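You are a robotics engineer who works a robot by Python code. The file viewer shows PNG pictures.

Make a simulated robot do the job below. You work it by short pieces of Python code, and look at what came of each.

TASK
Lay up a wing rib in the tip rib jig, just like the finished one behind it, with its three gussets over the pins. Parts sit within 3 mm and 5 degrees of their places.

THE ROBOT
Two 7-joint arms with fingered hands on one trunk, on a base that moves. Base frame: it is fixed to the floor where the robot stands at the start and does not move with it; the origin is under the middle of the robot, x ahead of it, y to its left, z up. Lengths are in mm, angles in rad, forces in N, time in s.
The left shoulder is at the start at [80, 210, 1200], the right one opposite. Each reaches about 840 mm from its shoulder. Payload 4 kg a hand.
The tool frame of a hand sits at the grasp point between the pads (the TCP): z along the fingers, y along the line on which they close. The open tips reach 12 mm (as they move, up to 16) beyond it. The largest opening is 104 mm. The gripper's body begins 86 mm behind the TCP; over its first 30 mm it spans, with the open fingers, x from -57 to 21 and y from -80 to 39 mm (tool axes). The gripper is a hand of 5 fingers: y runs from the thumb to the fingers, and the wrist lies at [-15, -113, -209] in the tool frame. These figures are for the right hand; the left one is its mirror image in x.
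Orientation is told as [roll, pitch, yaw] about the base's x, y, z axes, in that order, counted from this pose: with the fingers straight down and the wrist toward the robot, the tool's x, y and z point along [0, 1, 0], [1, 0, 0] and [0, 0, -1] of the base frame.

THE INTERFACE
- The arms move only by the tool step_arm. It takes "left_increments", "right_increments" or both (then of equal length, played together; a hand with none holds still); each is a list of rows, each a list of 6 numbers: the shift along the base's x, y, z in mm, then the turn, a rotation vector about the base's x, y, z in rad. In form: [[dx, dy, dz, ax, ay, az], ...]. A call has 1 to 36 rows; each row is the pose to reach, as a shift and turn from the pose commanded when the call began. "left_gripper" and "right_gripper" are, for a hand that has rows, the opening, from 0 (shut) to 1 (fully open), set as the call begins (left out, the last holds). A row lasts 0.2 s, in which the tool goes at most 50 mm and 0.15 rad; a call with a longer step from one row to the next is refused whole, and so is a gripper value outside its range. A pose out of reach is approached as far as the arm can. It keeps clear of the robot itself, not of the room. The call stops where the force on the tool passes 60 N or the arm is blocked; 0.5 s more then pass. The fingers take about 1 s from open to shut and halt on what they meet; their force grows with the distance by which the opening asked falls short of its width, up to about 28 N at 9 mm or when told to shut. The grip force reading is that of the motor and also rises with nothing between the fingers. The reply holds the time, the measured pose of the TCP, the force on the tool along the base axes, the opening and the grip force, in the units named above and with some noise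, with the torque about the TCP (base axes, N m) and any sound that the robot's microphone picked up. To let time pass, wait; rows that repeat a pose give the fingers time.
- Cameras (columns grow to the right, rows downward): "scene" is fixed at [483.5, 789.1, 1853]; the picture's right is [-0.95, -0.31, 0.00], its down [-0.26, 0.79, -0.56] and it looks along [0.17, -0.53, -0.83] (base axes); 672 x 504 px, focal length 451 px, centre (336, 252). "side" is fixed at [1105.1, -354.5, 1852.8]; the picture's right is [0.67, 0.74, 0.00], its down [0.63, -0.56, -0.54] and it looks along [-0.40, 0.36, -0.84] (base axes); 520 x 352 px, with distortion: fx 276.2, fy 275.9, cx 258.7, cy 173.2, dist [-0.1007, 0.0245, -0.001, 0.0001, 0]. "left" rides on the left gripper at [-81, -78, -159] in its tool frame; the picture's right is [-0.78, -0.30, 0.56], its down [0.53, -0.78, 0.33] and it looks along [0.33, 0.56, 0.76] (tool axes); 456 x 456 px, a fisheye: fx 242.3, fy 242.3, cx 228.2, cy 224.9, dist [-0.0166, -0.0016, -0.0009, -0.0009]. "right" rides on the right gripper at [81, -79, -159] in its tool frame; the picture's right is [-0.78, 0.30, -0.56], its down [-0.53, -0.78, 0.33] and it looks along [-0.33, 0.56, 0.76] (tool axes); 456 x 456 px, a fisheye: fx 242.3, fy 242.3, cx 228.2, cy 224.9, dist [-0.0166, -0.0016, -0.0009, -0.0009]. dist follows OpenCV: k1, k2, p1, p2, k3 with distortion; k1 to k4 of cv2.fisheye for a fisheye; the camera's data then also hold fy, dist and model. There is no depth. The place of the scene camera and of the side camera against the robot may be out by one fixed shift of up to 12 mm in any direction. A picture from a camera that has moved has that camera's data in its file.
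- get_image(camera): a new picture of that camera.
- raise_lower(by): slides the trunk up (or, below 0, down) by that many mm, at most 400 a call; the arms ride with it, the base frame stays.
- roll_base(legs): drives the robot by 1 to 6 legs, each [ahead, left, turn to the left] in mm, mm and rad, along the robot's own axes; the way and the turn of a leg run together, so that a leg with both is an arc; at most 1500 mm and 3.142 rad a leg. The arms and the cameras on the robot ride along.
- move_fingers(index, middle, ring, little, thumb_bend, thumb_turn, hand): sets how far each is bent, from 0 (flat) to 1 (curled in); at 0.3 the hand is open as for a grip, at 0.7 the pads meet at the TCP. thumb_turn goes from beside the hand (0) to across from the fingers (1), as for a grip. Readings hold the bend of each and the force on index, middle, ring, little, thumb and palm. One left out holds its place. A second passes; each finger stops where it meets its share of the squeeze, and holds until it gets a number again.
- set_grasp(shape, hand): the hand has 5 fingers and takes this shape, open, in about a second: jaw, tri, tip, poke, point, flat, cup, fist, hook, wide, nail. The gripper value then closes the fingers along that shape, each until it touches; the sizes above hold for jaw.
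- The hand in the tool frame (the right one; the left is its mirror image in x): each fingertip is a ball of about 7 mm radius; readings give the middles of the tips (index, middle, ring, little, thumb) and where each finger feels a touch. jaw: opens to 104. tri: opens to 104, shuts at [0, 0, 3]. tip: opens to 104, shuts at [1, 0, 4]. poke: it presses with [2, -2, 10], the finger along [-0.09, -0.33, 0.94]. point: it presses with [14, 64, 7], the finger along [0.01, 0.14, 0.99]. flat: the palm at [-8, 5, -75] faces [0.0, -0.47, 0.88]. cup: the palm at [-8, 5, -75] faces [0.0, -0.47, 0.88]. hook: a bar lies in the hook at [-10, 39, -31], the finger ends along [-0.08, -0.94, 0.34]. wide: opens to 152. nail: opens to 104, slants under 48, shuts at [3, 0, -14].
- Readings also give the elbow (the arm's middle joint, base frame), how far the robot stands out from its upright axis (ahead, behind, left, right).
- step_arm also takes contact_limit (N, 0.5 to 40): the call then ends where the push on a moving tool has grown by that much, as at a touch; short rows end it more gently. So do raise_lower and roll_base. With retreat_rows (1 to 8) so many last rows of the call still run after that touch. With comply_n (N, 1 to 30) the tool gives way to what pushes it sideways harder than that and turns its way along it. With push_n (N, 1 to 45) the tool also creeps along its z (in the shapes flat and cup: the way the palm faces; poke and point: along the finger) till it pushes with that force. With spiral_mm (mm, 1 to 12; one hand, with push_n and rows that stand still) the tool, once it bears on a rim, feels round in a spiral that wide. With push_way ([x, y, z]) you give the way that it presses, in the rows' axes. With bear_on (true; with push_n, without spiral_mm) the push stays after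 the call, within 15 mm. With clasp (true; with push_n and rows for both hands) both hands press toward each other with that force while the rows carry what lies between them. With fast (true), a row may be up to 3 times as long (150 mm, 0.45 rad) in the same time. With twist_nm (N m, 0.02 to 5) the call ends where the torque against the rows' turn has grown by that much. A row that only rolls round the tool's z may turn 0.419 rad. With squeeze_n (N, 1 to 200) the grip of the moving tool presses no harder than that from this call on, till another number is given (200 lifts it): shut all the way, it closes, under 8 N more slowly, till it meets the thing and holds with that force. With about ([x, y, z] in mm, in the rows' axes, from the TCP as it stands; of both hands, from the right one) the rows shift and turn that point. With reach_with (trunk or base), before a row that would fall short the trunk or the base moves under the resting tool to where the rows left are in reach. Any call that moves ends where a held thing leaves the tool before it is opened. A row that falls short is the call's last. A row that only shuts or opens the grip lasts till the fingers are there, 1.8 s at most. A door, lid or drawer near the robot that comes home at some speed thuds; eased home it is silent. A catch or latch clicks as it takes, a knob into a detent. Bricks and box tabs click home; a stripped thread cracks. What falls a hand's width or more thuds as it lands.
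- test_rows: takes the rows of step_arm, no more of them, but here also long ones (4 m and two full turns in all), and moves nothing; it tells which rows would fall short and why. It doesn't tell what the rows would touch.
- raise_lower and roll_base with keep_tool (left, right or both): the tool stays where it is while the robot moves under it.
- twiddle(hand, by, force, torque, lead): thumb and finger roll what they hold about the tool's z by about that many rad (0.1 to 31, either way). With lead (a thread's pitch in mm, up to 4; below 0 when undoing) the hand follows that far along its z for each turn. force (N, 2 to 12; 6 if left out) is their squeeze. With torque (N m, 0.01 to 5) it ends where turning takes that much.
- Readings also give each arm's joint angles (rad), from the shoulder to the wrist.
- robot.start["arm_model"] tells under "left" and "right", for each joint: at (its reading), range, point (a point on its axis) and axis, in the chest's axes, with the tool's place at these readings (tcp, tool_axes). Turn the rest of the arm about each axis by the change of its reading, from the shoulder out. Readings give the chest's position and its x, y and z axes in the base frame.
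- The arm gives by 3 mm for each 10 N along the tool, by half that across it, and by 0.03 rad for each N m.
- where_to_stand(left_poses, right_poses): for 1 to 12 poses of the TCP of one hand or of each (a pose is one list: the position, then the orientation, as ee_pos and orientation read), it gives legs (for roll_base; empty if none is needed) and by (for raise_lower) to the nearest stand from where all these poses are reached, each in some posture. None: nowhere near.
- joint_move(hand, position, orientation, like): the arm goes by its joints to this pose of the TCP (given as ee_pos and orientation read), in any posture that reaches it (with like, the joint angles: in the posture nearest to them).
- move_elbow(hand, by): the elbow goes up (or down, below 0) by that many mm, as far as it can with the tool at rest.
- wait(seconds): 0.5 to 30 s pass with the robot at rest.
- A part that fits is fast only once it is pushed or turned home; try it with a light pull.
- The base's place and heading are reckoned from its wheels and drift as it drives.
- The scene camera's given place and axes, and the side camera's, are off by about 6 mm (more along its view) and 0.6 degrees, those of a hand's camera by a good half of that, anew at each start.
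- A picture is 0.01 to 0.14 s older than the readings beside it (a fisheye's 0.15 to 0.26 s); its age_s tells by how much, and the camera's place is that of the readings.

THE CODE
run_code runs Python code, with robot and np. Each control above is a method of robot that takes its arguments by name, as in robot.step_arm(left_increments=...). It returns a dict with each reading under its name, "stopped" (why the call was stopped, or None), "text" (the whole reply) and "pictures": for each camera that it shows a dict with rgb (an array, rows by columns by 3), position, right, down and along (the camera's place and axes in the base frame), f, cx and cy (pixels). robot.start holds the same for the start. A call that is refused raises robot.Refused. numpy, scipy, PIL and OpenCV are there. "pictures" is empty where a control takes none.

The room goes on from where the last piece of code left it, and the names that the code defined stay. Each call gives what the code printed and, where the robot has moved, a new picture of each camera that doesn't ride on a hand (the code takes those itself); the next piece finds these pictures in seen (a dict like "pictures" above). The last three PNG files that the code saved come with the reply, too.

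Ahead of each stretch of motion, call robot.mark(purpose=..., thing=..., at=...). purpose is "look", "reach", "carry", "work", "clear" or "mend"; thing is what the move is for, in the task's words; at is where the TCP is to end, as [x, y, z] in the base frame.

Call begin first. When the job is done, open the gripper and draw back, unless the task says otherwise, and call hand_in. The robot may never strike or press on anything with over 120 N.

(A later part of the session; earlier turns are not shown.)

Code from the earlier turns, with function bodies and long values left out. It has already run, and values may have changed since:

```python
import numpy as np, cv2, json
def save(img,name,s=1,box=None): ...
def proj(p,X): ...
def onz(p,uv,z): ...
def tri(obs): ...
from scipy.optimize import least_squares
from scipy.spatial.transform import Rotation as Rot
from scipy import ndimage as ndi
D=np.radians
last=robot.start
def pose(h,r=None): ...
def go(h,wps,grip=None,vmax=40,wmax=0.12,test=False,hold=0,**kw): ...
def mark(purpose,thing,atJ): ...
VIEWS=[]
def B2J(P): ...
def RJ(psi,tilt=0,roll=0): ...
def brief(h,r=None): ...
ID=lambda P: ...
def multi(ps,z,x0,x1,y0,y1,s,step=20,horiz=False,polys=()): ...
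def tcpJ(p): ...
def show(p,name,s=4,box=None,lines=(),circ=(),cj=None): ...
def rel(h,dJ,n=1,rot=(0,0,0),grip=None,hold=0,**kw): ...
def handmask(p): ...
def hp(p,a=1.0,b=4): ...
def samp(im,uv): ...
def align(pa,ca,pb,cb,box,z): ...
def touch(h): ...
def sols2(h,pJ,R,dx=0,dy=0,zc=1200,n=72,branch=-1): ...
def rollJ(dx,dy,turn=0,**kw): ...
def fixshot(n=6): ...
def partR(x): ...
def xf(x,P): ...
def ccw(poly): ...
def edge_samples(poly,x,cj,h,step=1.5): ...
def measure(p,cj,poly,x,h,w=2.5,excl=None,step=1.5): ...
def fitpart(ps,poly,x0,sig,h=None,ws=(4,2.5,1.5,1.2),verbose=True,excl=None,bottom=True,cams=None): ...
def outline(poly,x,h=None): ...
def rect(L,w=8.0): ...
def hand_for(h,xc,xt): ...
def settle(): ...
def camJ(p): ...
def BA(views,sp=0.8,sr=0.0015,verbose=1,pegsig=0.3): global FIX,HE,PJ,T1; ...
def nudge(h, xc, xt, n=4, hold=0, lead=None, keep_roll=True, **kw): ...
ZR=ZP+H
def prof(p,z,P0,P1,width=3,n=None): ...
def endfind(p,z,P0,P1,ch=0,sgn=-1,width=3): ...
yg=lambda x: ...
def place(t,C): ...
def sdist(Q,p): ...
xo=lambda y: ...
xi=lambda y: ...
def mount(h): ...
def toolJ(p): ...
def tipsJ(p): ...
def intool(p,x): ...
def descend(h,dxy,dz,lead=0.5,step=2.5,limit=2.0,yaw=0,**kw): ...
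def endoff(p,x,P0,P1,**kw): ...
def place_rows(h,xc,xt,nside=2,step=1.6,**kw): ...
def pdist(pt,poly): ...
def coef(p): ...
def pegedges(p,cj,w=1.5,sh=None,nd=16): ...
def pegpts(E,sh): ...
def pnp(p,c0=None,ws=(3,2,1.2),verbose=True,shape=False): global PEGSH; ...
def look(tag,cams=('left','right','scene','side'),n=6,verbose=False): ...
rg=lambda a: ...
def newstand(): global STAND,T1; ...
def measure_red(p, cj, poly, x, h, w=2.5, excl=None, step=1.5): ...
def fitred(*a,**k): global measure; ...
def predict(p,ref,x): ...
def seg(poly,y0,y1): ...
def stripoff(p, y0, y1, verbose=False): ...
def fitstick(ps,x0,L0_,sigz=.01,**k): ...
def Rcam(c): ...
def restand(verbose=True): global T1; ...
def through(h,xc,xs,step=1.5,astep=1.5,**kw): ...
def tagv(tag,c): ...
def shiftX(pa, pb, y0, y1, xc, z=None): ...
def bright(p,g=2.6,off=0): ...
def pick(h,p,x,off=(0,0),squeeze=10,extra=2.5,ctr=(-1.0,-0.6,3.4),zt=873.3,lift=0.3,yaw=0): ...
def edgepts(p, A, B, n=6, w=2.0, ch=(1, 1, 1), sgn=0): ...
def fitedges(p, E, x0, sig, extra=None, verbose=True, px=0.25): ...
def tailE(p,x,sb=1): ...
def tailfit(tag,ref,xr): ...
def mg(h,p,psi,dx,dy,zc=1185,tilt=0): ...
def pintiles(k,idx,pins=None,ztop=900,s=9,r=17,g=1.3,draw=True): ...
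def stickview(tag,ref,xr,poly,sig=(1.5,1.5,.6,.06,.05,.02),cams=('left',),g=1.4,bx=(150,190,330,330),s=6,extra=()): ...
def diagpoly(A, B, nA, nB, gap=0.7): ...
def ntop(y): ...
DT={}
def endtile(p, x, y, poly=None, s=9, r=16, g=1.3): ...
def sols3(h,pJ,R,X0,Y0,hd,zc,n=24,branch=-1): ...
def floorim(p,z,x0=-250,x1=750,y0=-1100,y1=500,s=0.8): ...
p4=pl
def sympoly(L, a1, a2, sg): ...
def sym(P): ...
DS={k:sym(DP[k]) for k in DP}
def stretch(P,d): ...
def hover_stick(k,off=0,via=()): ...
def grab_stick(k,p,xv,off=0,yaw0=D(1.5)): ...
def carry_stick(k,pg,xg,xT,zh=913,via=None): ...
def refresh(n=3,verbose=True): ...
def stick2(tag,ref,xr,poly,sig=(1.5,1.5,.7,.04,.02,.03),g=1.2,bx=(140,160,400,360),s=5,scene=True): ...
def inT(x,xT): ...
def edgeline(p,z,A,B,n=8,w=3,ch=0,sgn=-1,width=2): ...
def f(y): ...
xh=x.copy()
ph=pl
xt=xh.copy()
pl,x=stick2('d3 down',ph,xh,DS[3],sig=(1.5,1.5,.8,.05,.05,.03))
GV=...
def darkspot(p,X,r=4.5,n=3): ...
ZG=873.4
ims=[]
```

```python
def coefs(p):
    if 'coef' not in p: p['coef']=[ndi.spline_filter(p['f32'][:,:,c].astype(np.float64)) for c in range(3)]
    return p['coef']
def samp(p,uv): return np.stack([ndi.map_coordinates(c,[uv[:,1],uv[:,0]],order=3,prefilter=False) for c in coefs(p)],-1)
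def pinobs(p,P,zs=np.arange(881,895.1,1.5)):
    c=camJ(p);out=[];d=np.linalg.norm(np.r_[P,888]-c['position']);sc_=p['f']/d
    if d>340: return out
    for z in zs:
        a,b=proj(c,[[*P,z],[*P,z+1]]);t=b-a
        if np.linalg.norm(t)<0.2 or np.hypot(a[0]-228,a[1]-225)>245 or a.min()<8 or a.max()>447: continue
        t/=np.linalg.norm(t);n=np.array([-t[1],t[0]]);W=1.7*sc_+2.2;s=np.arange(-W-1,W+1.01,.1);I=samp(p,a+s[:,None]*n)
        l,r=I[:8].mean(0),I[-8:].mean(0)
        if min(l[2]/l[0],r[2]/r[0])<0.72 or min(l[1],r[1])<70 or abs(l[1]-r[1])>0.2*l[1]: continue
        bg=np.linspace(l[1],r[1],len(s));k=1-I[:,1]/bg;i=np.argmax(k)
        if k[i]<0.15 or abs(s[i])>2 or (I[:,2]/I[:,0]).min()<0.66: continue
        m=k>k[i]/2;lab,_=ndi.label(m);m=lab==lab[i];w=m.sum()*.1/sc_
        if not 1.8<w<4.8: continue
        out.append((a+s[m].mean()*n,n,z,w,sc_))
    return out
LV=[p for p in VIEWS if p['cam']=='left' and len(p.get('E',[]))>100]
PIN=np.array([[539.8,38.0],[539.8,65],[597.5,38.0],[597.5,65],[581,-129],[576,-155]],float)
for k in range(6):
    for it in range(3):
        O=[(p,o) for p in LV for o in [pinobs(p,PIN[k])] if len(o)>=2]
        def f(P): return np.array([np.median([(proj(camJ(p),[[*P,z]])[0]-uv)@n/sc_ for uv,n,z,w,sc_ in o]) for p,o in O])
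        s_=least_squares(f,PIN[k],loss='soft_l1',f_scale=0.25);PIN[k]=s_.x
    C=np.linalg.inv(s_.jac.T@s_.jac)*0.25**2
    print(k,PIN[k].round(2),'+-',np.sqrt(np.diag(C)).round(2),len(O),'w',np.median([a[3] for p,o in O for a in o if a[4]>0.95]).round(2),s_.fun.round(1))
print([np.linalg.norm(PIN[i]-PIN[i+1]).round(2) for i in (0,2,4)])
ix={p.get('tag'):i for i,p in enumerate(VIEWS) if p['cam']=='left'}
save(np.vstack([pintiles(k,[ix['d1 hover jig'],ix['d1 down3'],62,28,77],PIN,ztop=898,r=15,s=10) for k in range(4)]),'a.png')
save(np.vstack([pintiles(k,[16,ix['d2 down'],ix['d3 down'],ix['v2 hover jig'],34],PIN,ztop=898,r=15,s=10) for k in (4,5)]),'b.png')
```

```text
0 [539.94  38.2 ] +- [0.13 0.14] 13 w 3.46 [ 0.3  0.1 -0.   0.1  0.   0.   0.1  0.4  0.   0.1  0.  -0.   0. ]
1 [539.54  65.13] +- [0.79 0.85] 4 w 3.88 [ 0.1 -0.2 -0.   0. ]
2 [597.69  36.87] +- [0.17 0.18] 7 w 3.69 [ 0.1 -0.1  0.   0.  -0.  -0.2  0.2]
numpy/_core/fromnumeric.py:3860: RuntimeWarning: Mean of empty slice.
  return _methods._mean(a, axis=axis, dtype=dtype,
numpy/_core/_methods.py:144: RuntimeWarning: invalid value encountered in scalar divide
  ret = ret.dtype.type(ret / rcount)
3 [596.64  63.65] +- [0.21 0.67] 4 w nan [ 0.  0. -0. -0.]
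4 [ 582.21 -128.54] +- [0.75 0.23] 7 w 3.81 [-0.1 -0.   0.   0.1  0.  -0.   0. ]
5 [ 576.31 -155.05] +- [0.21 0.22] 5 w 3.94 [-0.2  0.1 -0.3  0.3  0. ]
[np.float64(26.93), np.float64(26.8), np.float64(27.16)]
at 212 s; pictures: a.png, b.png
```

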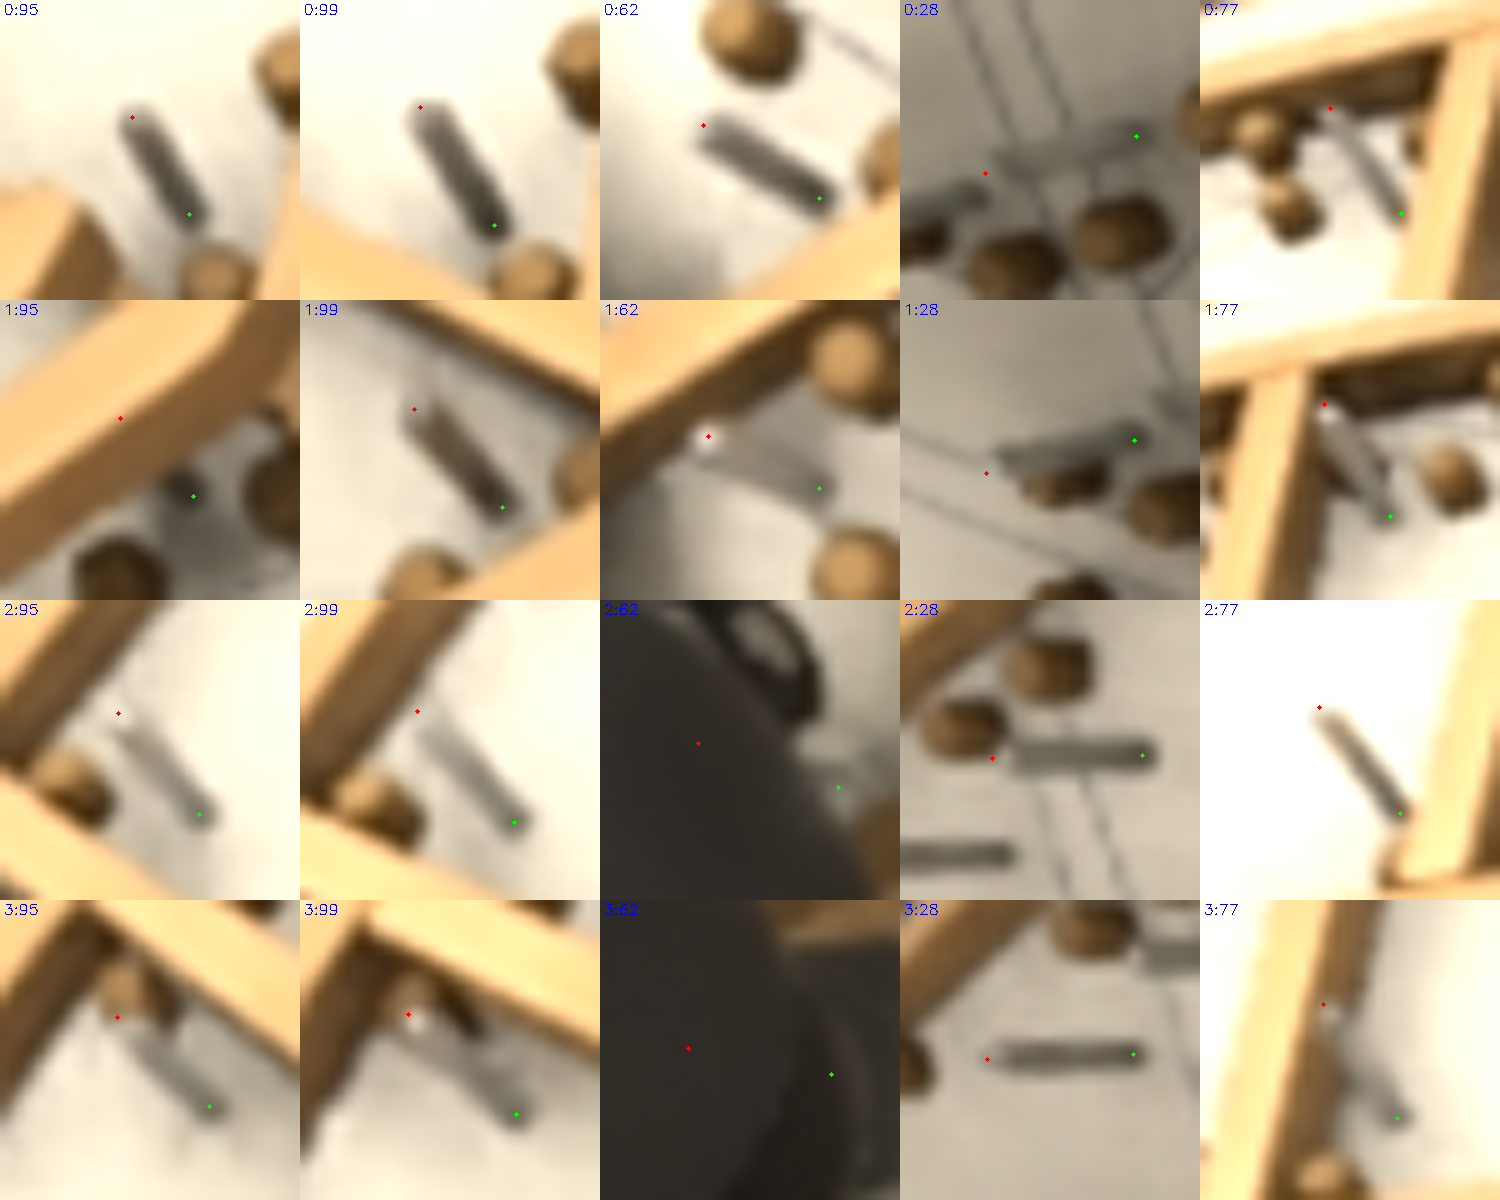

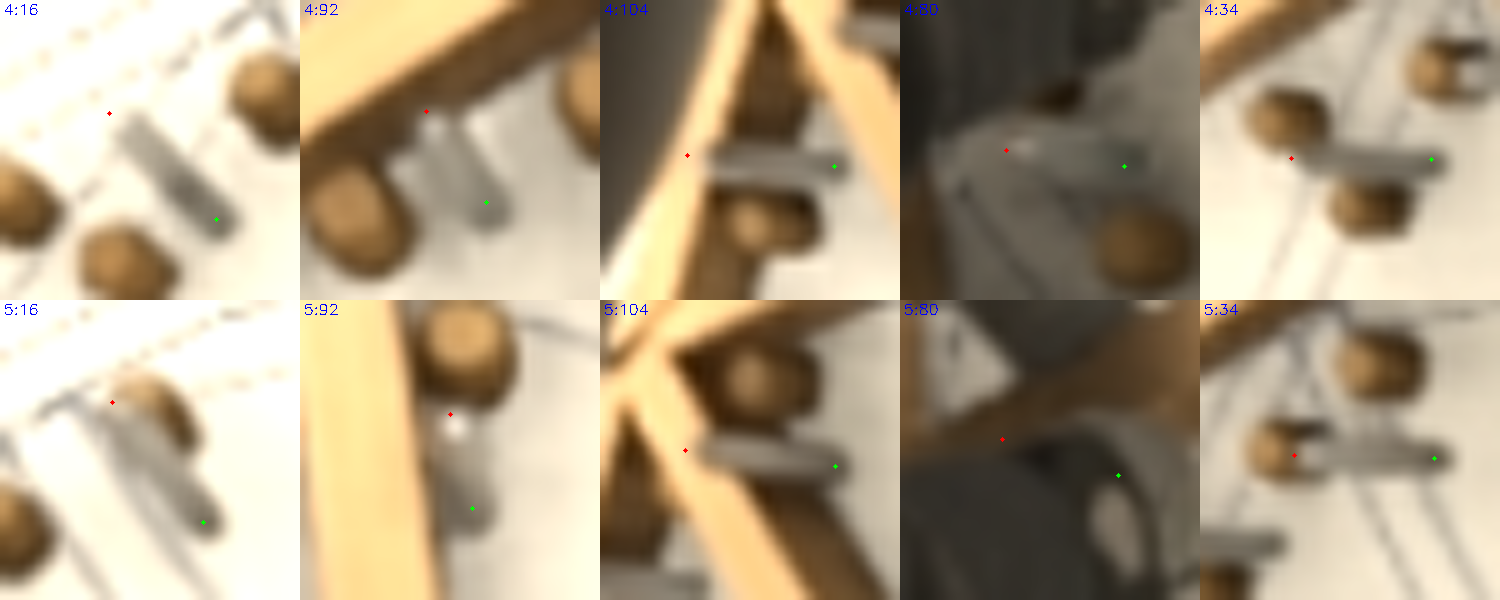

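```python
GP=np.array([[10,-23.2],[10,23.2],[-29.7,35.5],[-29.7,-35.5]]);GH=np.array([[0,-13.5,0],[0,13.5,0]]);TG=1.8
GB={1:np.array([599.9,-452.05,ZG,0,0,0.]),2:np.array([664.4,-452.0,ZG,0,0,0.]),3:np.array([729.3,-452.0,ZG,0,0,0.])}
GT_={1:np.array([539.9,51.6,ZR+TG,0,0,0.]),2:np.array([597.15,50.35,ZR+TG,D(182.1),0,0.]),3:np.array([579.0,-141.8,ZR+TG,D(168.4),0,0.])}
for k in GB: GB[k]=fitred([GV[0],GV[1],GV[5],GV[6]] if k>1 else [GV[0],GV[5],GV[6]],GP,GB[k],[2,2,2,.03,1e-4,1e-4],h=TG,bottom=False,ws=(2.5,1.5,1.2))
mark('clear','rear diagonal',[551,-246,920])
r=rel('left',[0,0,0],1,grip=0.15)
p0,R0_=pose('left');pj=B2J(p0)
r=go('left',[(pj+[0,0,16],R0_,9),(pj+[2,-6,32],R0_,16)]);
mark('reach','first gusset',[600,-452,879])
c=GB[1][:2]
wp=[(np.array([570,-330,945]),RJ(-55),40),(np.r_[c+[0,8],925],RJ(-90),36),(np.r_[c,903],RJ(-90),16)]
r=go('left',wp,grip=0.65,hold=2);brief('left')
v=look('g1 hover',cams=('left','scene'),n=16,verbose=True);pl=v['left'];vs=v['scene']
xv=fitred([pl],GP,GB[1],[4,4,4,.03,1e-4,1e-4],h=TG,bottom=False,ws=(6,4,2.5,1.5,1.2))
save(show(pl,None,2,lines=outline(GP,xv,TG)[:1]),'a.png');print(toolJ(pl)[0],intool(pl,xv))
fitpart([vs],DS[3],DT[3],[2,2,.01,.03,1e-4,1e-4])
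save(multi([vs],ZR,490,660,-340,300,2.4,step=50,polys=[xf(DT[k],np.c_[DS[k],np.zeros(6)]) for k in (1,2,3)]),'b.png')
```

```text
pose [ 600.36 -452.36  873.19] [0.03 0.   0.  ] +- [0.27 0.33 0.37] [0.46 0.01 0.01]
    left [(40, -0.05), (2, 0.22), (0, None)] mad 0.15
    left [(39, -0.22), (32, -0.21), (0, None)] mad 0.29
    left [(41, -0.12), (35, -0.24), (0, None)] mad 0.24
pose [ 664.68 -451.83  873.57] [-0.59 -0.    0.  ] +- [0.18 0.23 0.28] [0.38 0.01 0.01]
    left [(63, 0.07), (32, 0.86), (0, None)] mad 0.33
    left [(37, 0.01), (7, 0.77), (0, None)] mad 0.11
    left [(35, -0.12), (30, -0.1), (0, None)] mad 0.19
    left [(36, -0.05), (30, -0.23), (0, None)] mad 0.23
pose [ 729.39 -452.    873.6 ] [-0.91 -0.    0.  ] +- [0.26 0.22 0.32] [0.36 0.01 0.01]
    left [(55, -0.14), (31, 0.68), (0, None)] mad 0.22
    left [(56, 0.14), (62, 0.41), (0, None)] mad 0.29
    left [(30, -0.12), (26, -0.08), (0, None)] mad 0.17
    left [(32, -0.08), (24, -0.15), (0, None)] mad 0.14
left t 218.3 J [ 601.9 -452.4  902. ] ori [ -0.06   0.29 -89.82] F [0.2, 1.1, -0.1] open 66.2 grip 0.0 stop None
   q [0.253, 1.363, -1.628, 1.419, 1.665, -0.899, -0.503] elbowJ [ 519.  -54. 1136.] chest [245.9, -320.0, 1195.9]
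   tips [[-0.6, 40.5, 3.1], [9.0, -4.1, -47.0], [24.7, -6.8, -55.8], [36.8, -7.4, -62.3], [0.7, -41.0, 2.8]] ff [0.0, 0.0, 0.0, 0.1, 0.1, 0.1]
left g1 hover pegs 7 pts 62 mad 0.1 [0.21 0.1  1.28] [ 0.1 -1.1 -0.8] 0.1
pose [ 597.69 -449.56  878.38] [ 0.19 -0.    0.  ] +- [0.31 0.43 0.89] [0.42 0.01 0.01]
    left [(22, 0.09), (56, 0.06), (0, None)] mad 0.14
[ 603.244 -452.669  902.301] (array([-5.605, -3.021, 23.923]), array([[ 1.   ,  0.001,  0.003],
       [ 0.001, -1.   , -0.005],
       [ 0.003,  0.005, -1.   ]]))
pose [ 558.46 -228.69  890.1 ] [-27.53  -0.    -0.  ] +- [0.97 1.66 0.01] [0.64 0.01 0.01]
    scene [(14, 0.01), (16, 0.01), (1, 0.74)] mad 0.09
at 218 s; pictures: scene, side, a.png, b.png
```

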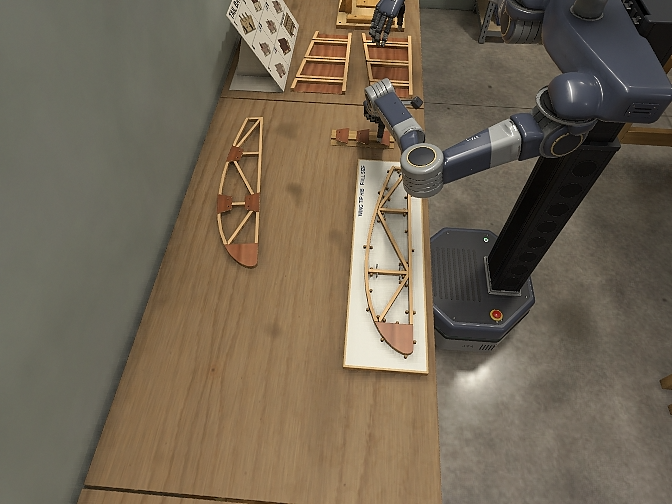

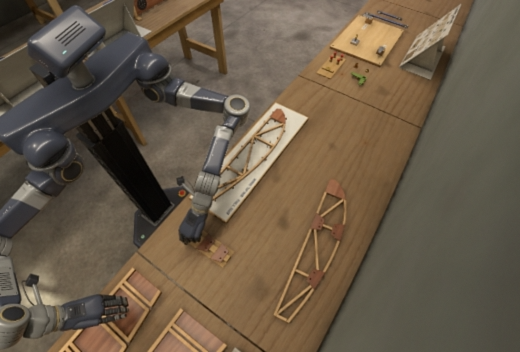

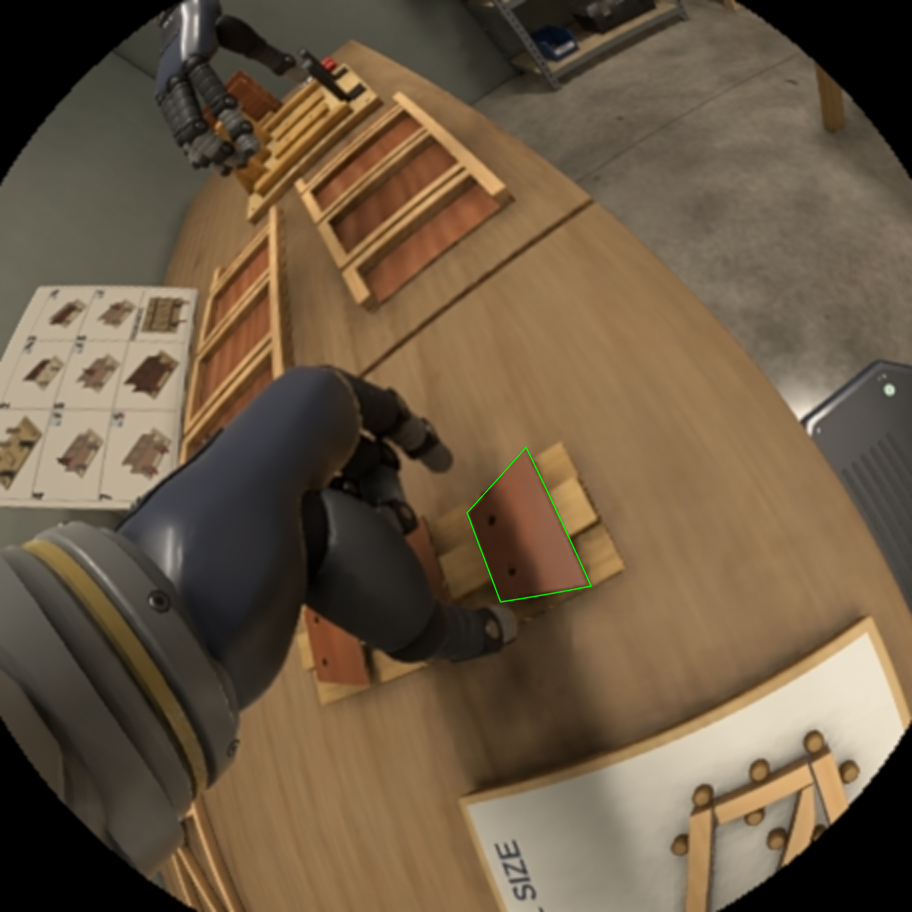

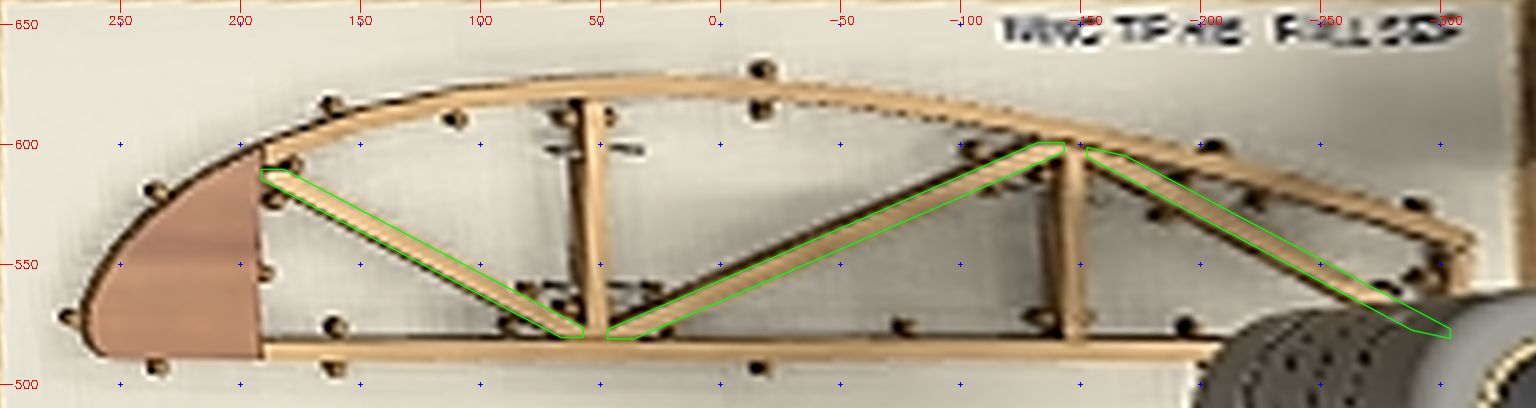

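```python
xv=fitred([pl],GP,GB[1],[4,4,.01,.03,1e-4,1e-4],h=TG,bottom=False,ws=(3,2.5,1.5,1.2))
def gtile(p,x,s=9,g=1.6,draw=True,R=(-38,18,-44,44)):
    c=camJ(p);a=np.arange(R[0],R[1],1/s)+.5/s;b=np.arange(R[2],R[3],1/s)+.5/s;V,U=np.meshgrid(b[::-1],a[::-1])
    uv=proj(c,xf(x,np.c_[U.ravel(),V.ravel(),np.zeros(U.size)])).astype(np.float32)
    im=cv2.remap(np.clip(p['f32']*g,0,255).astype(np.float32),uv[:,0].reshape(U.shape),uv[:,1].reshape(U.shape),cv2.INTER_CUBIC).clip(0,255).astype(np.uint8).copy()
    if draw:
        cv=lambda P:np.c_[(R[3]-P[:,1])*s-.5,(R[1]-P[:,0])*s-.5]
        cv2.polylines(im,[(cv(GP)*16).astype(np.int32)],True,(0,255,0),1,cv2.LINE_AA,4)
        for q in cv(GH): cv2.circle(im,(int(q[0]*16),int(q[1]*16)),int(2.7*s*16),(0,255,0),1,cv2.LINE_AA,4)
    return im
save(np.vstack([np.hstack([gtile(pl,xv,draw=False),gtile(pl,xv)]),np.hstack([gtile(p4,GB[1]),gtile(GV[2],GB[3])])]),'a.png')
for Y in (-465.5,-438.6): print(onz(camJ(pl),darkspot(pl,[600,Y,ZG])[None],ZG).round(2))
```

```text
pose [ 599.05 -452.75  873.19] [0.2 0.  0. ] +- [0.15 0.29 0.01] [0.44 0.01 0.01]
    left [(22, 0.04), (43, 0.02), (0, None)] mad 0.12
[[ 599.69 -465.13  873.4 ]]
[[ 599.51 -438.22  873.4 ]]
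at 218 s; pictures: a.png
```

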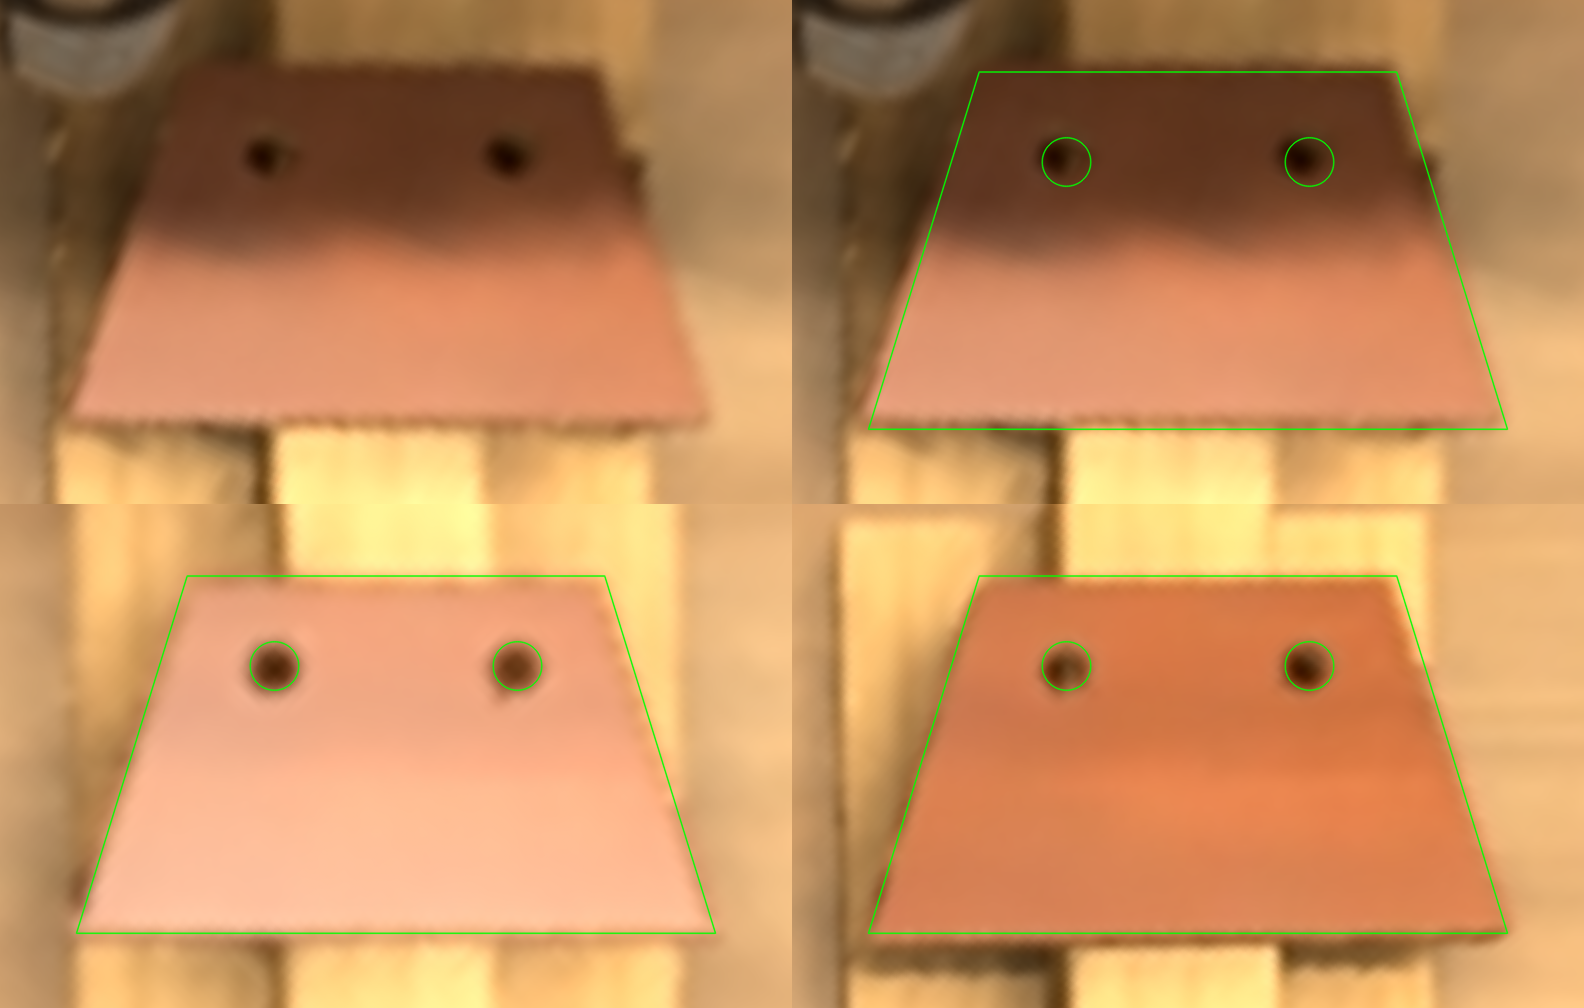

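```python
def grab_gusset(p,xv,zt=878.8,sq=4.5):
    t,R=toolJ(p);d=xf(xv,[[-0.8,0,0]])[0]-(t+R@np.array([-0.3,0.9,0]));dyaw=(xv[3]-np.pi/2)-np.arctan2(R[1,1],R[0,1]);print(t.round(1),d.round(1),np.degrees(dyaw).round(1))
    p0,R0_=pose('left');pj=B2J(p0);Rn=Rot.from_euler('z',dyaw).as_matrix()@R0_;dz=zt-t[2]
    go('left',[(pj+[d[0],d[1],dz*0.6],Rn,8),(pj+[d[0],d[1],dz],Rn,4)]);brief('left')
    rel('left',[0,0,0],1,hold=1,grip=0.0,squeeze_n=sq);brief('left');touch('left')
xv=np.array([599.6,-451.9,ZG,0,0,0.]);pv=pl
grab_gusset(pl,xv)
pg=look('g1 gripped',cams=('left',),n=20,verbose=True)['left'];print(toolJ(pg)[0],tipsJ(pg)[[0,4]])
save(np.hstack([gtile(pg,xv,draw=False),gtile(pg,xv)]),'a.png');save(show(bright(pg,1.6),None,6,box=(170,190,320,330)),'b.png')
```

```text
[ 603.2 -452.7  902.3] [ -4.1   1.7 -28.9] -0.3
left t 220.1 J [ 598.1 -450.2  880.5] ori [ -0.06   0.29 -89.82] F [-0.8, -0.7, -0.4] open 66.2 grip 0.0 stop None
   q [0.264, 1.316, -1.656, 1.421, 1.628, -0.867, -0.513] elbowJ [ 513.  -51. 1122.] chest [245.9, -320.1, 1195.9]
   tips [[-0.6, 40.5, 3.1], [9.0, -4.1, -47.0], [24.7, -6.8, -55.8], [36.8, -7.4, -62.3], [0.7, -41.0, 2.8]] ff [0.0, 0.1, 0.0, 0.0, 0.1, 0.0]
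left t 221.8 J [ 598.1 -449.9  880.6] ori [  0.06   0.29 -89.82] F [0.6, -0.9, -0.3] open 36.9 grip 0.2 stop None
   q [0.264, 1.318, -1.656, 1.421, 1.628, -0.867, -0.513] elbowJ [ 513.  -51. 1122.] chest [245.9, -320.0, 1195.9]
   tips [[-1.0, 22.9, 4.4], [8.9, -4.0, -50.8], [25.4, -6.3, -58.9], [35.8, -8.0, -65.3], [-0.7, -24.7, 2.3]] ff [0.0, 0.0, 0.0, 0.0, 0.3, 0.0]
['left_mean force: [-0.12, 0.03, 0.18]', 'left_ft_torque: [-0.01, 0.02, 0.03]', 'left_touch: [-, -, -, -, [-2.2, -23.9, 9.7]]'] []
left g1 gripped pegs 7 pts 55 mad 0.12 [ 0.18 -0.25  1.31] [ 0.1 -1.1 -0.7] 0.13
[ 598.596 -450.203  880.186] [[ 597.672 -473.085  875.678]
 [ 597.841 -425.495  877.996]]
at 222 s; pictures: scene, side, a.png, b.png
```

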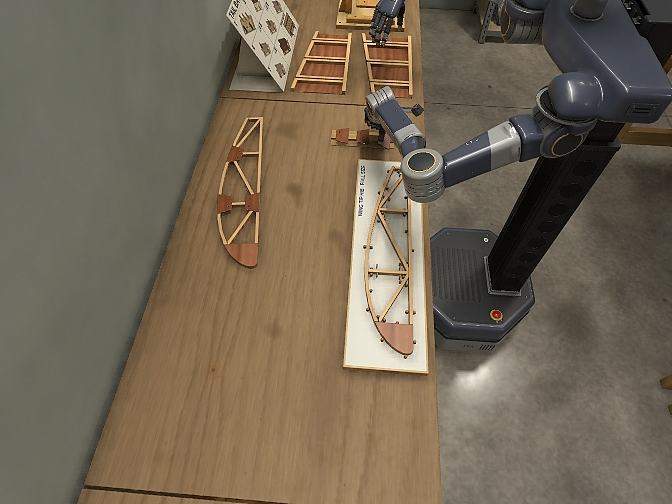

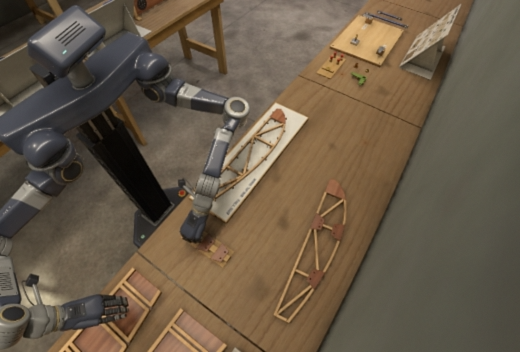

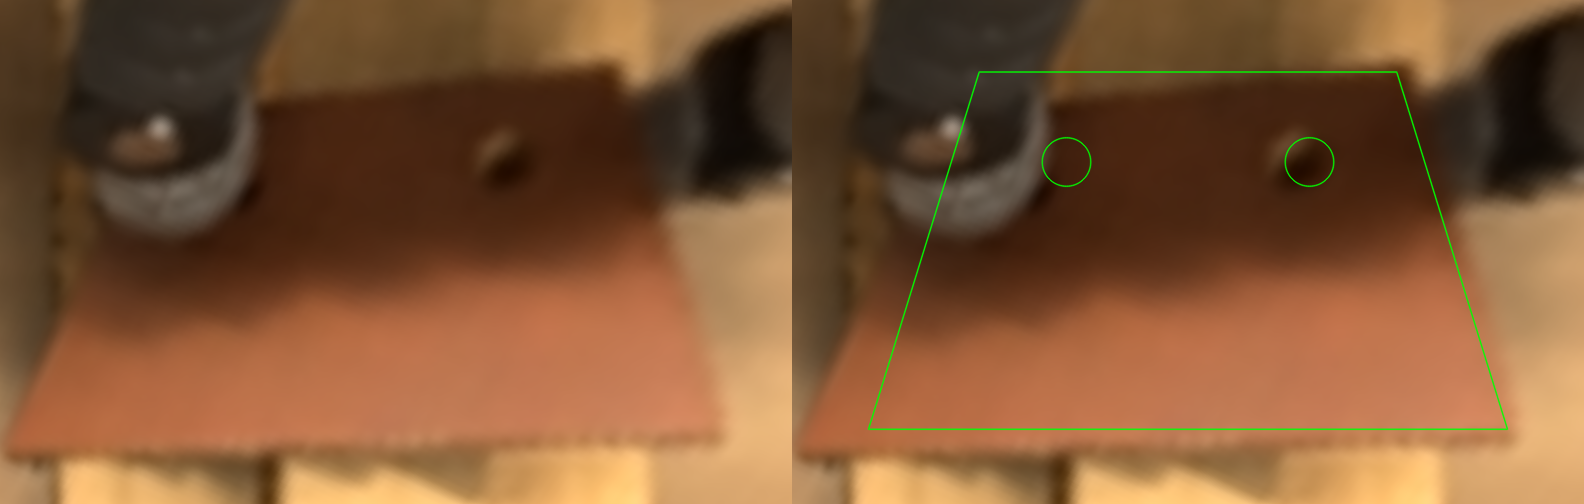

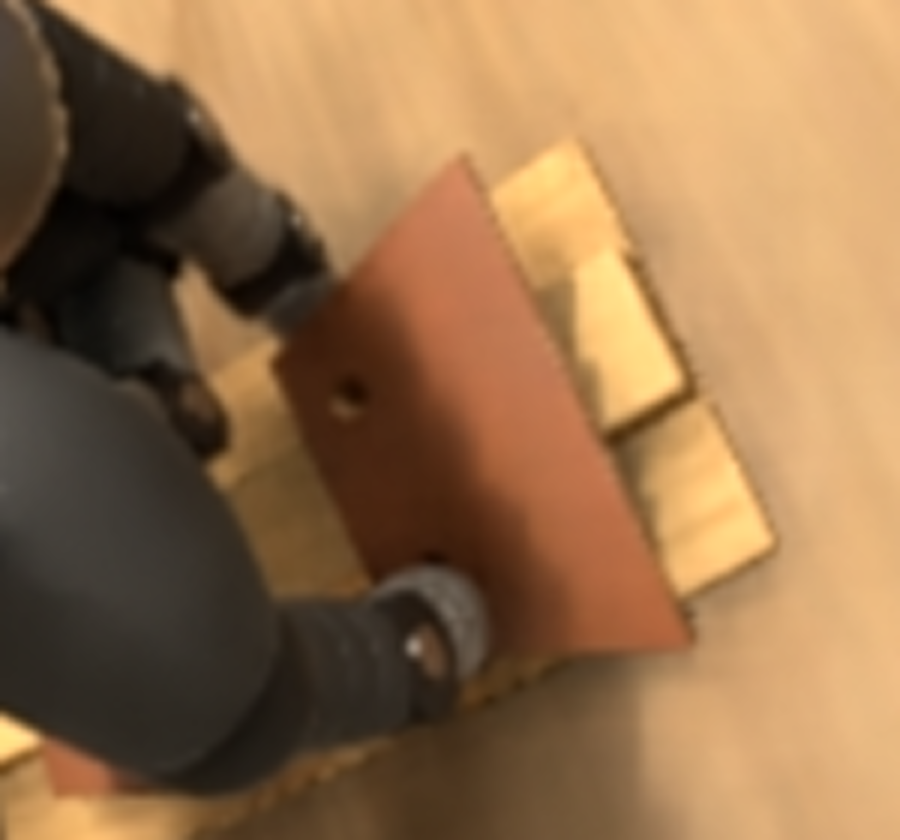

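```python
p=look('g1 tipped',cams=('left',),n=10,verbose=True)['left'];rd=p['read']
print({k:rd[k] for k in ('time_s','left_opening','left_fingertips','left_finger forces','left_bend','left_grasp_force')}, rd.get('left_touch'))
print(last['text'][:400])
save(show(bright(p,1.6),None,6,box=(170,190,320,330)),'b.png')
cl=camJ(p);b=np.array([170,190]);C=b+(np.array([[272,368],[464,153],[695,643]])+.5)/6-.5;Hh=b+(np.array([[349,397]])+.5)/6-.5
def f(y): return np.r_[(proj(cl,xf(y,[[10,-23.2,0],[-29.7,-35.5,0],[-29.7,35.5,0]]))-C).ravel(),(proj(cl,xf(y,[[0,-13.5,0]]))-Hh).ravel()]
s_=least_squares(f,xv+[0,0,2,0,-.1,0]);print(s_.x[:3],np.degrees(s_.x[3:]),s_.fun.round(1),xf(s_.x,np.c_[GP,np.zeros(4)]))
```

```text
left g1 tipped pegs 7 pts 55 mad 0.11 [ 0.16 -0.29  1.27] [ 0.1 -1.1 -0.7] 0.13
{'time_s': 221.8, 'left_opening': 36.9, 'left_fingertips': [[-1.0, 22.9, 4.4], [8.9, -4.0, -50.8], [25.4, -6.3, -58.9], [35.8, -8.0, -65.3], [-0.7, -24.7, 2.3]], 'left_finger forces': [0.0, 0.0, 0.0, 0.0, 0.3, 0.0], 'left_bend': [0.57, 0.96, 0.98, 0.99, 0.56, 1.0], 'left_grasp_force': 0.2} [None, None, None, None, [-2.2, -23.9, 9.7]]
time_s: 221.8
left_ee_pos: [690.6, -296.7, 879.8]
left_orientation: [0.001, 0.005, -1.31]
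left_wrist_force: [0.6, -0.9, -0.3]
left_mean force: [-0.12, 0.03, 0.18]
left_ft_torque: [-0.01, 0.02, 0.03]
left_opening: 36.9
left_grasp_force: 0.2
left_shape: tip
left_bend: [0.57, 0.96, 0.98, 0.99, 0.56, 1.0]
left_finger forces: [0.0, 0.0, 0.0, 0.0, 0.3, 0.0]
left_fingertips: [[-1.0, 22.9, 4.4], [8.9, -4.
[ 595.214 -445.158  879.806] [ -3.262 -13.779  -0.038] [-0.4  0.   0.  -0.2 -0.2 -0.1  0.5  0.3] [[ 603.916 -468.221  885.338]
 [ 606.48  -423.229  874.286]
 [ 567.524 -409.05   871.332]
 [ 563.601 -477.895  888.242]]
at 222 s; pictures: b.png
```

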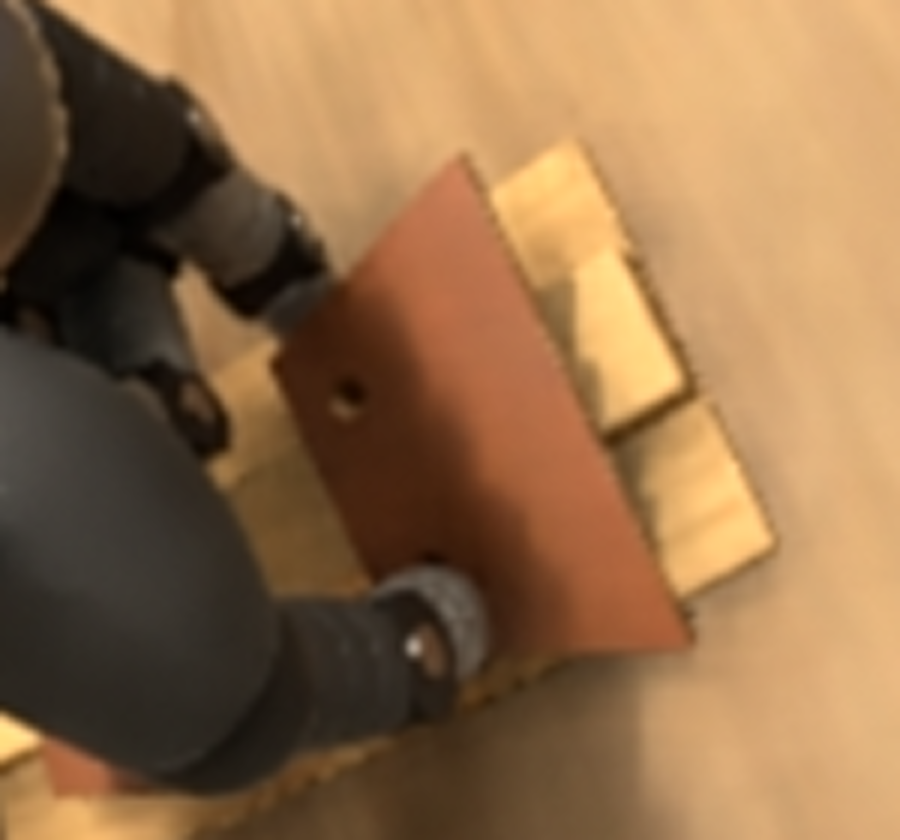

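```python
mark('mend','first gusset',[599,-451,878])
r=rel('left',[0,0,2.0],1,hold=3,grip=0.68);brief('left')
pl=look('g1 reopened',cams=('left',),n=20,verbose=True)['left'];print(toolJ(pl)[0],tipsJ(pl)[[0,4]])
save(np.hstack([gtile(pl,xv,draw=False),gtile(pl,xv)]),'a.png');save(show(bright(pl,1.6),None,6,box=(170,190,320,330)),'b.png')
```

```text
left t 223.3 J [ 598.3 -449.3  881.3] ori [ -0.06   0.29 -89.82] F [0.8, 0.1, -0.4] open 71.1 grip 0.0 stop None
   q [0.262, 1.318, -1.655, 1.422, 1.628, -0.869, -0.51] elbowJ [ 513.  -51. 1122.] chest [246.0, -320.1, 1195.9]
   tips [[-0.1, 42.5, 4.3], [9.0, -3.1, -47.1], [25.4, -6.4, -55.8], [36.1, -7.9, -61.4], [0.1, -44.3, 2.7]] ff [0.1, 0.0, 0.0, 0.0, 0.0, 0.0]
left g1 reopened pegs 7 pts 55 mad 0.13 [-0.39 -0.41  0.84] [-0.1 -1.2 -0.3] 0.13
[ 598.499 -450.75   881.504] [[ 598.499 -493.231  877.023]
 [ 598.511 -406.439  878.993]]
at 223 s; pictures: scene, side, a.png, b.png
```

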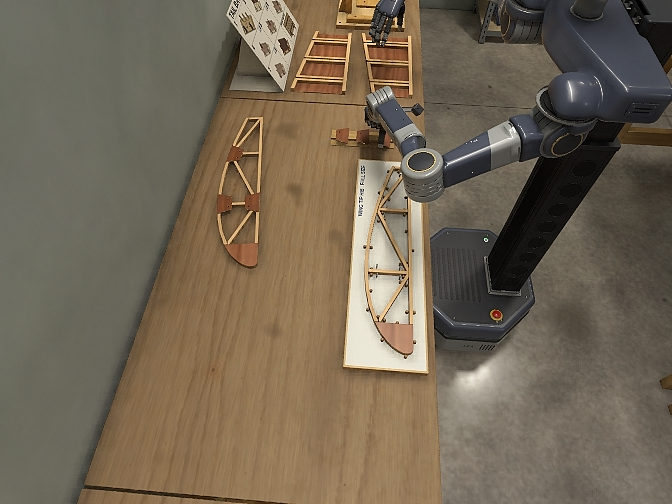

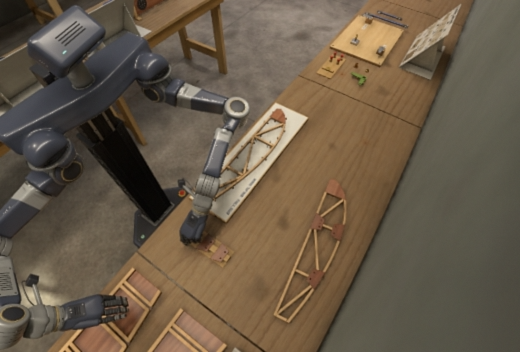

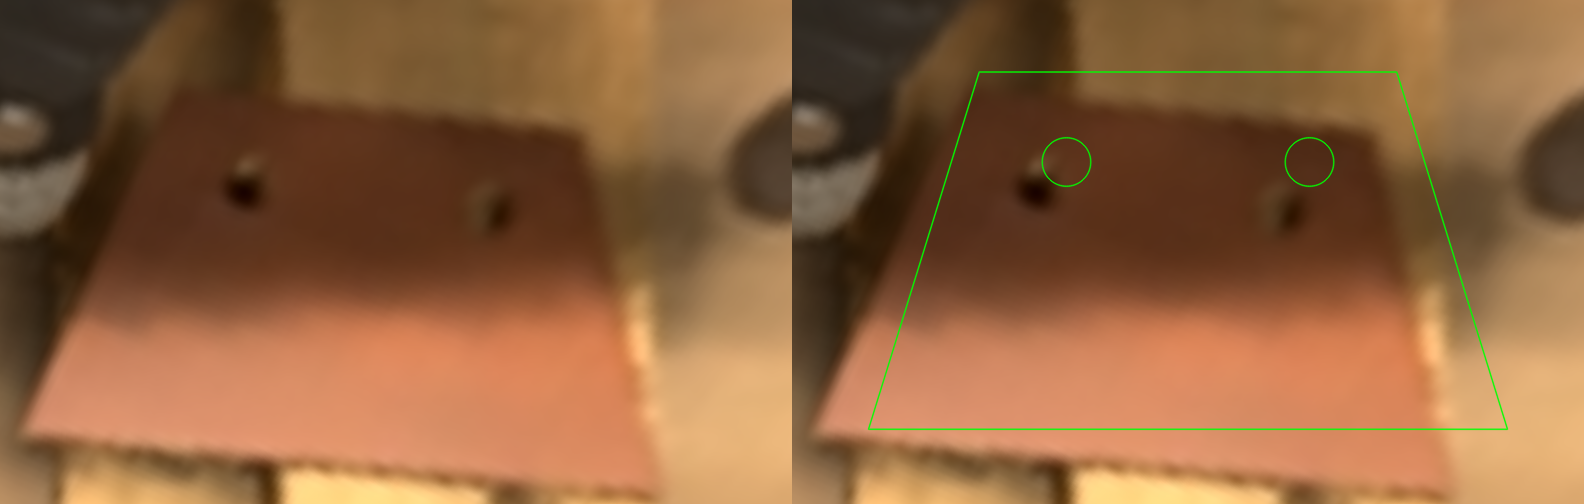

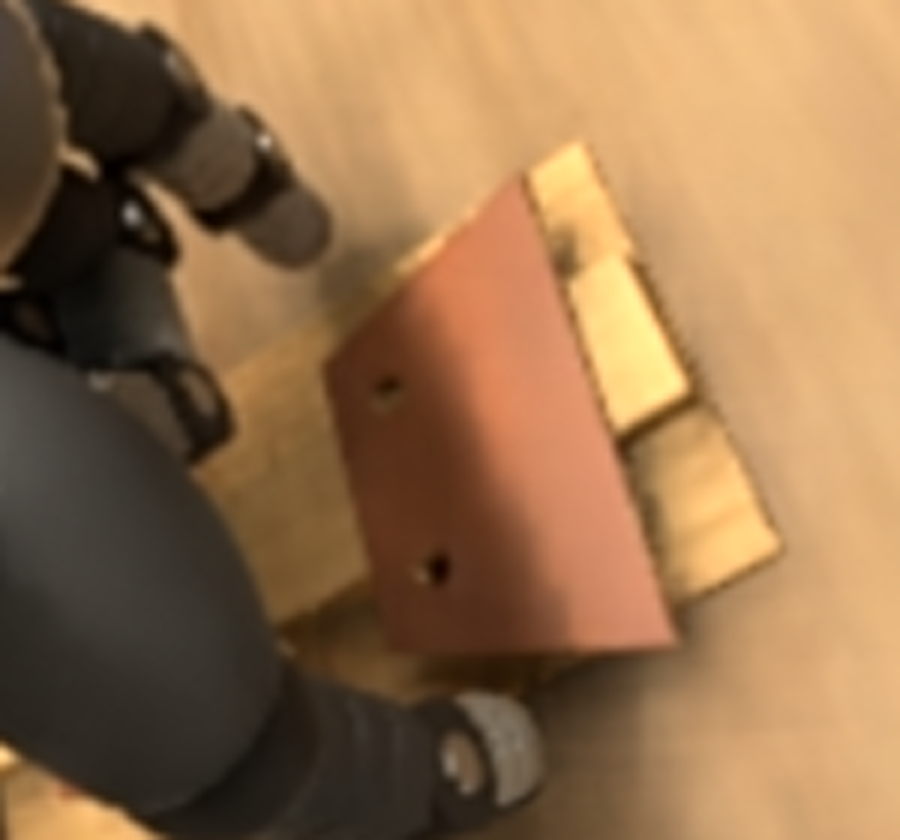

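```python
def gedges(p,x,w,step=2.0,hole=True):
    # silhouette of the thin plate by the strongest colour step; returns part points, image points, normals
    c=camJ(p);R=partR(x);out=[];cam=R.T@(c['position']-x[:3])
    for a,b in zip(GP,np.roll(GP,-1,0)):
        L=np.linalg.norm(b-a);t=(b-a)/L;n=np.array([t[1],-t[0]]);z=-TG*0.6 if (cam[:2]-a)@n>0 else 0
        for s in np.arange(2.5,L-2.4,step):
            q=np.r_[a+s*t,z];uv,u1,u2=proj(c,xf(x,[q,q+np.r_[t,0]*.2,q+np.r_[n,0]*.2]))
            if uv.min()<8 or uv[0]>p['rgb'].shape[1]-9 or uv[1]>p['rgb'].shape[0]-9: continue
            tu=(u1-uv)/np.linalg.norm(u1-uv);nu=np.array([tu[1],-tu[0]]);nu*=np.sign(nu@(u2-uv))
            ts=np.arange(-w-2.6,w+2.61,.1);I=(samp(p,uv+ts[:,None]*nu+.6*tu)+samp(p,uv+ts[:,None]*nu-.6*tu))/2
            g=np.linalg.norm(ndi.gaussian_filter1d(I,3,axis=0,order=1),axis=1)*10;g[np.abs(ts)>w+.01]=0;j=np.argmax(g)
            if abs(ts[j])>w-.05 or g[j]<7: continue
            ci,co=I[j-24],I[j+24]
            if ci[1]/ci[0]>0.72 or ci[0]<30: continue
            if co[1]/co[0]<0.66: continue
            if co[2]/co[0]>0.72 and co[0]<max(75,ci[0]*1.1): continue
            out.append((*q,*(uv+ts[j]*nu),*nu,g[j]))
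    return np.array(out).reshape(-1,8)
def gfit(ps,x0,sig,ws=(4,2.5,1.5,1.2),verbose=True):
    x=np.array(x0,float);x0=x.copy();sig=np.array(sig,float)
    for w in ws:
        M=[gedges(p,x,w if p['cam']=='left' else min(w,1.5)) for p in ps]
        f=lambda y:np.concatenate([((proj(camJ(p),xf(y,m[:,:3]))-m[:,3:5])*m[:,5:7]).sum(1)/0.3 for p,m in zip(ps,M) if len(m)]+[(y-x0)/sig*3])
        for it in range(8):
            r=f(x);Jm=np.array([(f(x+e)-r)/np.linalg.norm(e) for e in np.diag([.01,.01,.01,1e-4,1e-4,1e-4])]).T
            wt=1/(1+(r/max(1,w/1.2))**2);wt[-6:]=1;A=(Jm.T*wt)@Jm;x=x-np.linalg.solve(A,(Jm.T*wt)@r)
    if verbose:
        sg=3*np.sqrt(np.diag(np.linalg.inv(A)));print('gusset',x[:3].round(2),np.degrees(x[3:]).round(2),'+-',sg[:3].round(2),np.degrees(sg[3:]).round(2),[len(m) for m in M],'mad',(np.median(np.abs(f(x)[:-6]))*.3).round(2))
    gfit.M=M;return x
x0=np.array([595.6,-449.2,ZG,D(-5.7),0,0])
xv=gfit([pl],x0,[3,3,.01,.05,1e-4,1e-4]);gfit([pl],xv,[3,3,5,.05,.1,.1])
for p,k in ((pv,1),(p4,1),(GV[2],3),(GV[3],3),(GV[3],2)): gfit([p],GB[k],[3,3,5,.05,.1,.1])
save(np.hstack([gtile(pl,xv,draw=False),gtile(pl,xv)]),'a.png')
```

```text
gusset [ 595.45 -449.18  873.4 ] [-6.32 -0.   -0.  ] +- [0.17 0.28 0.01] [0.47 0.01 0.01] [78] mad 0.21
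gusset [ 594.7  -448.73  874.88] [-6.56  0.44  0.23] +- [0.81 0.91 1.86] [0.65 1.76 1.57] [76] mad 0.2
gusset [ 598.9  -452.11  875.42] [-1.03  0.15  0.09] +- [0.73 0.82 1.88] [0.63 1.83 1.76] [84] mad 0.25
gusset [ 600.66 -453.16  871.55] [ 0.67  2.3  -1.  ] +- [1.1 0.8 3.8] [1.45 3.67 4.67] [44] mad 0.13
gusset [ 728.97 -451.69  874.03] [0.32 0.94 0.87] +- [0.88 0.9  1.51] [0.51 1.07 1.06] [81] mad 0.1
gusset [ 729.96 -450.14  872.88] [-0.45 -0.99 -0.38] +- [0.47 0.4  2.42] [0.9  4.99 4.33] [49] mad 0.28
gusset [ 664.33 -450.71  874.86] [-0.61  0.87  0.65] +- [1.72 1.36 4.01] [1.44 3.8  5.31] [29] mad 0.03
at 223 s; pictures: a.png
```

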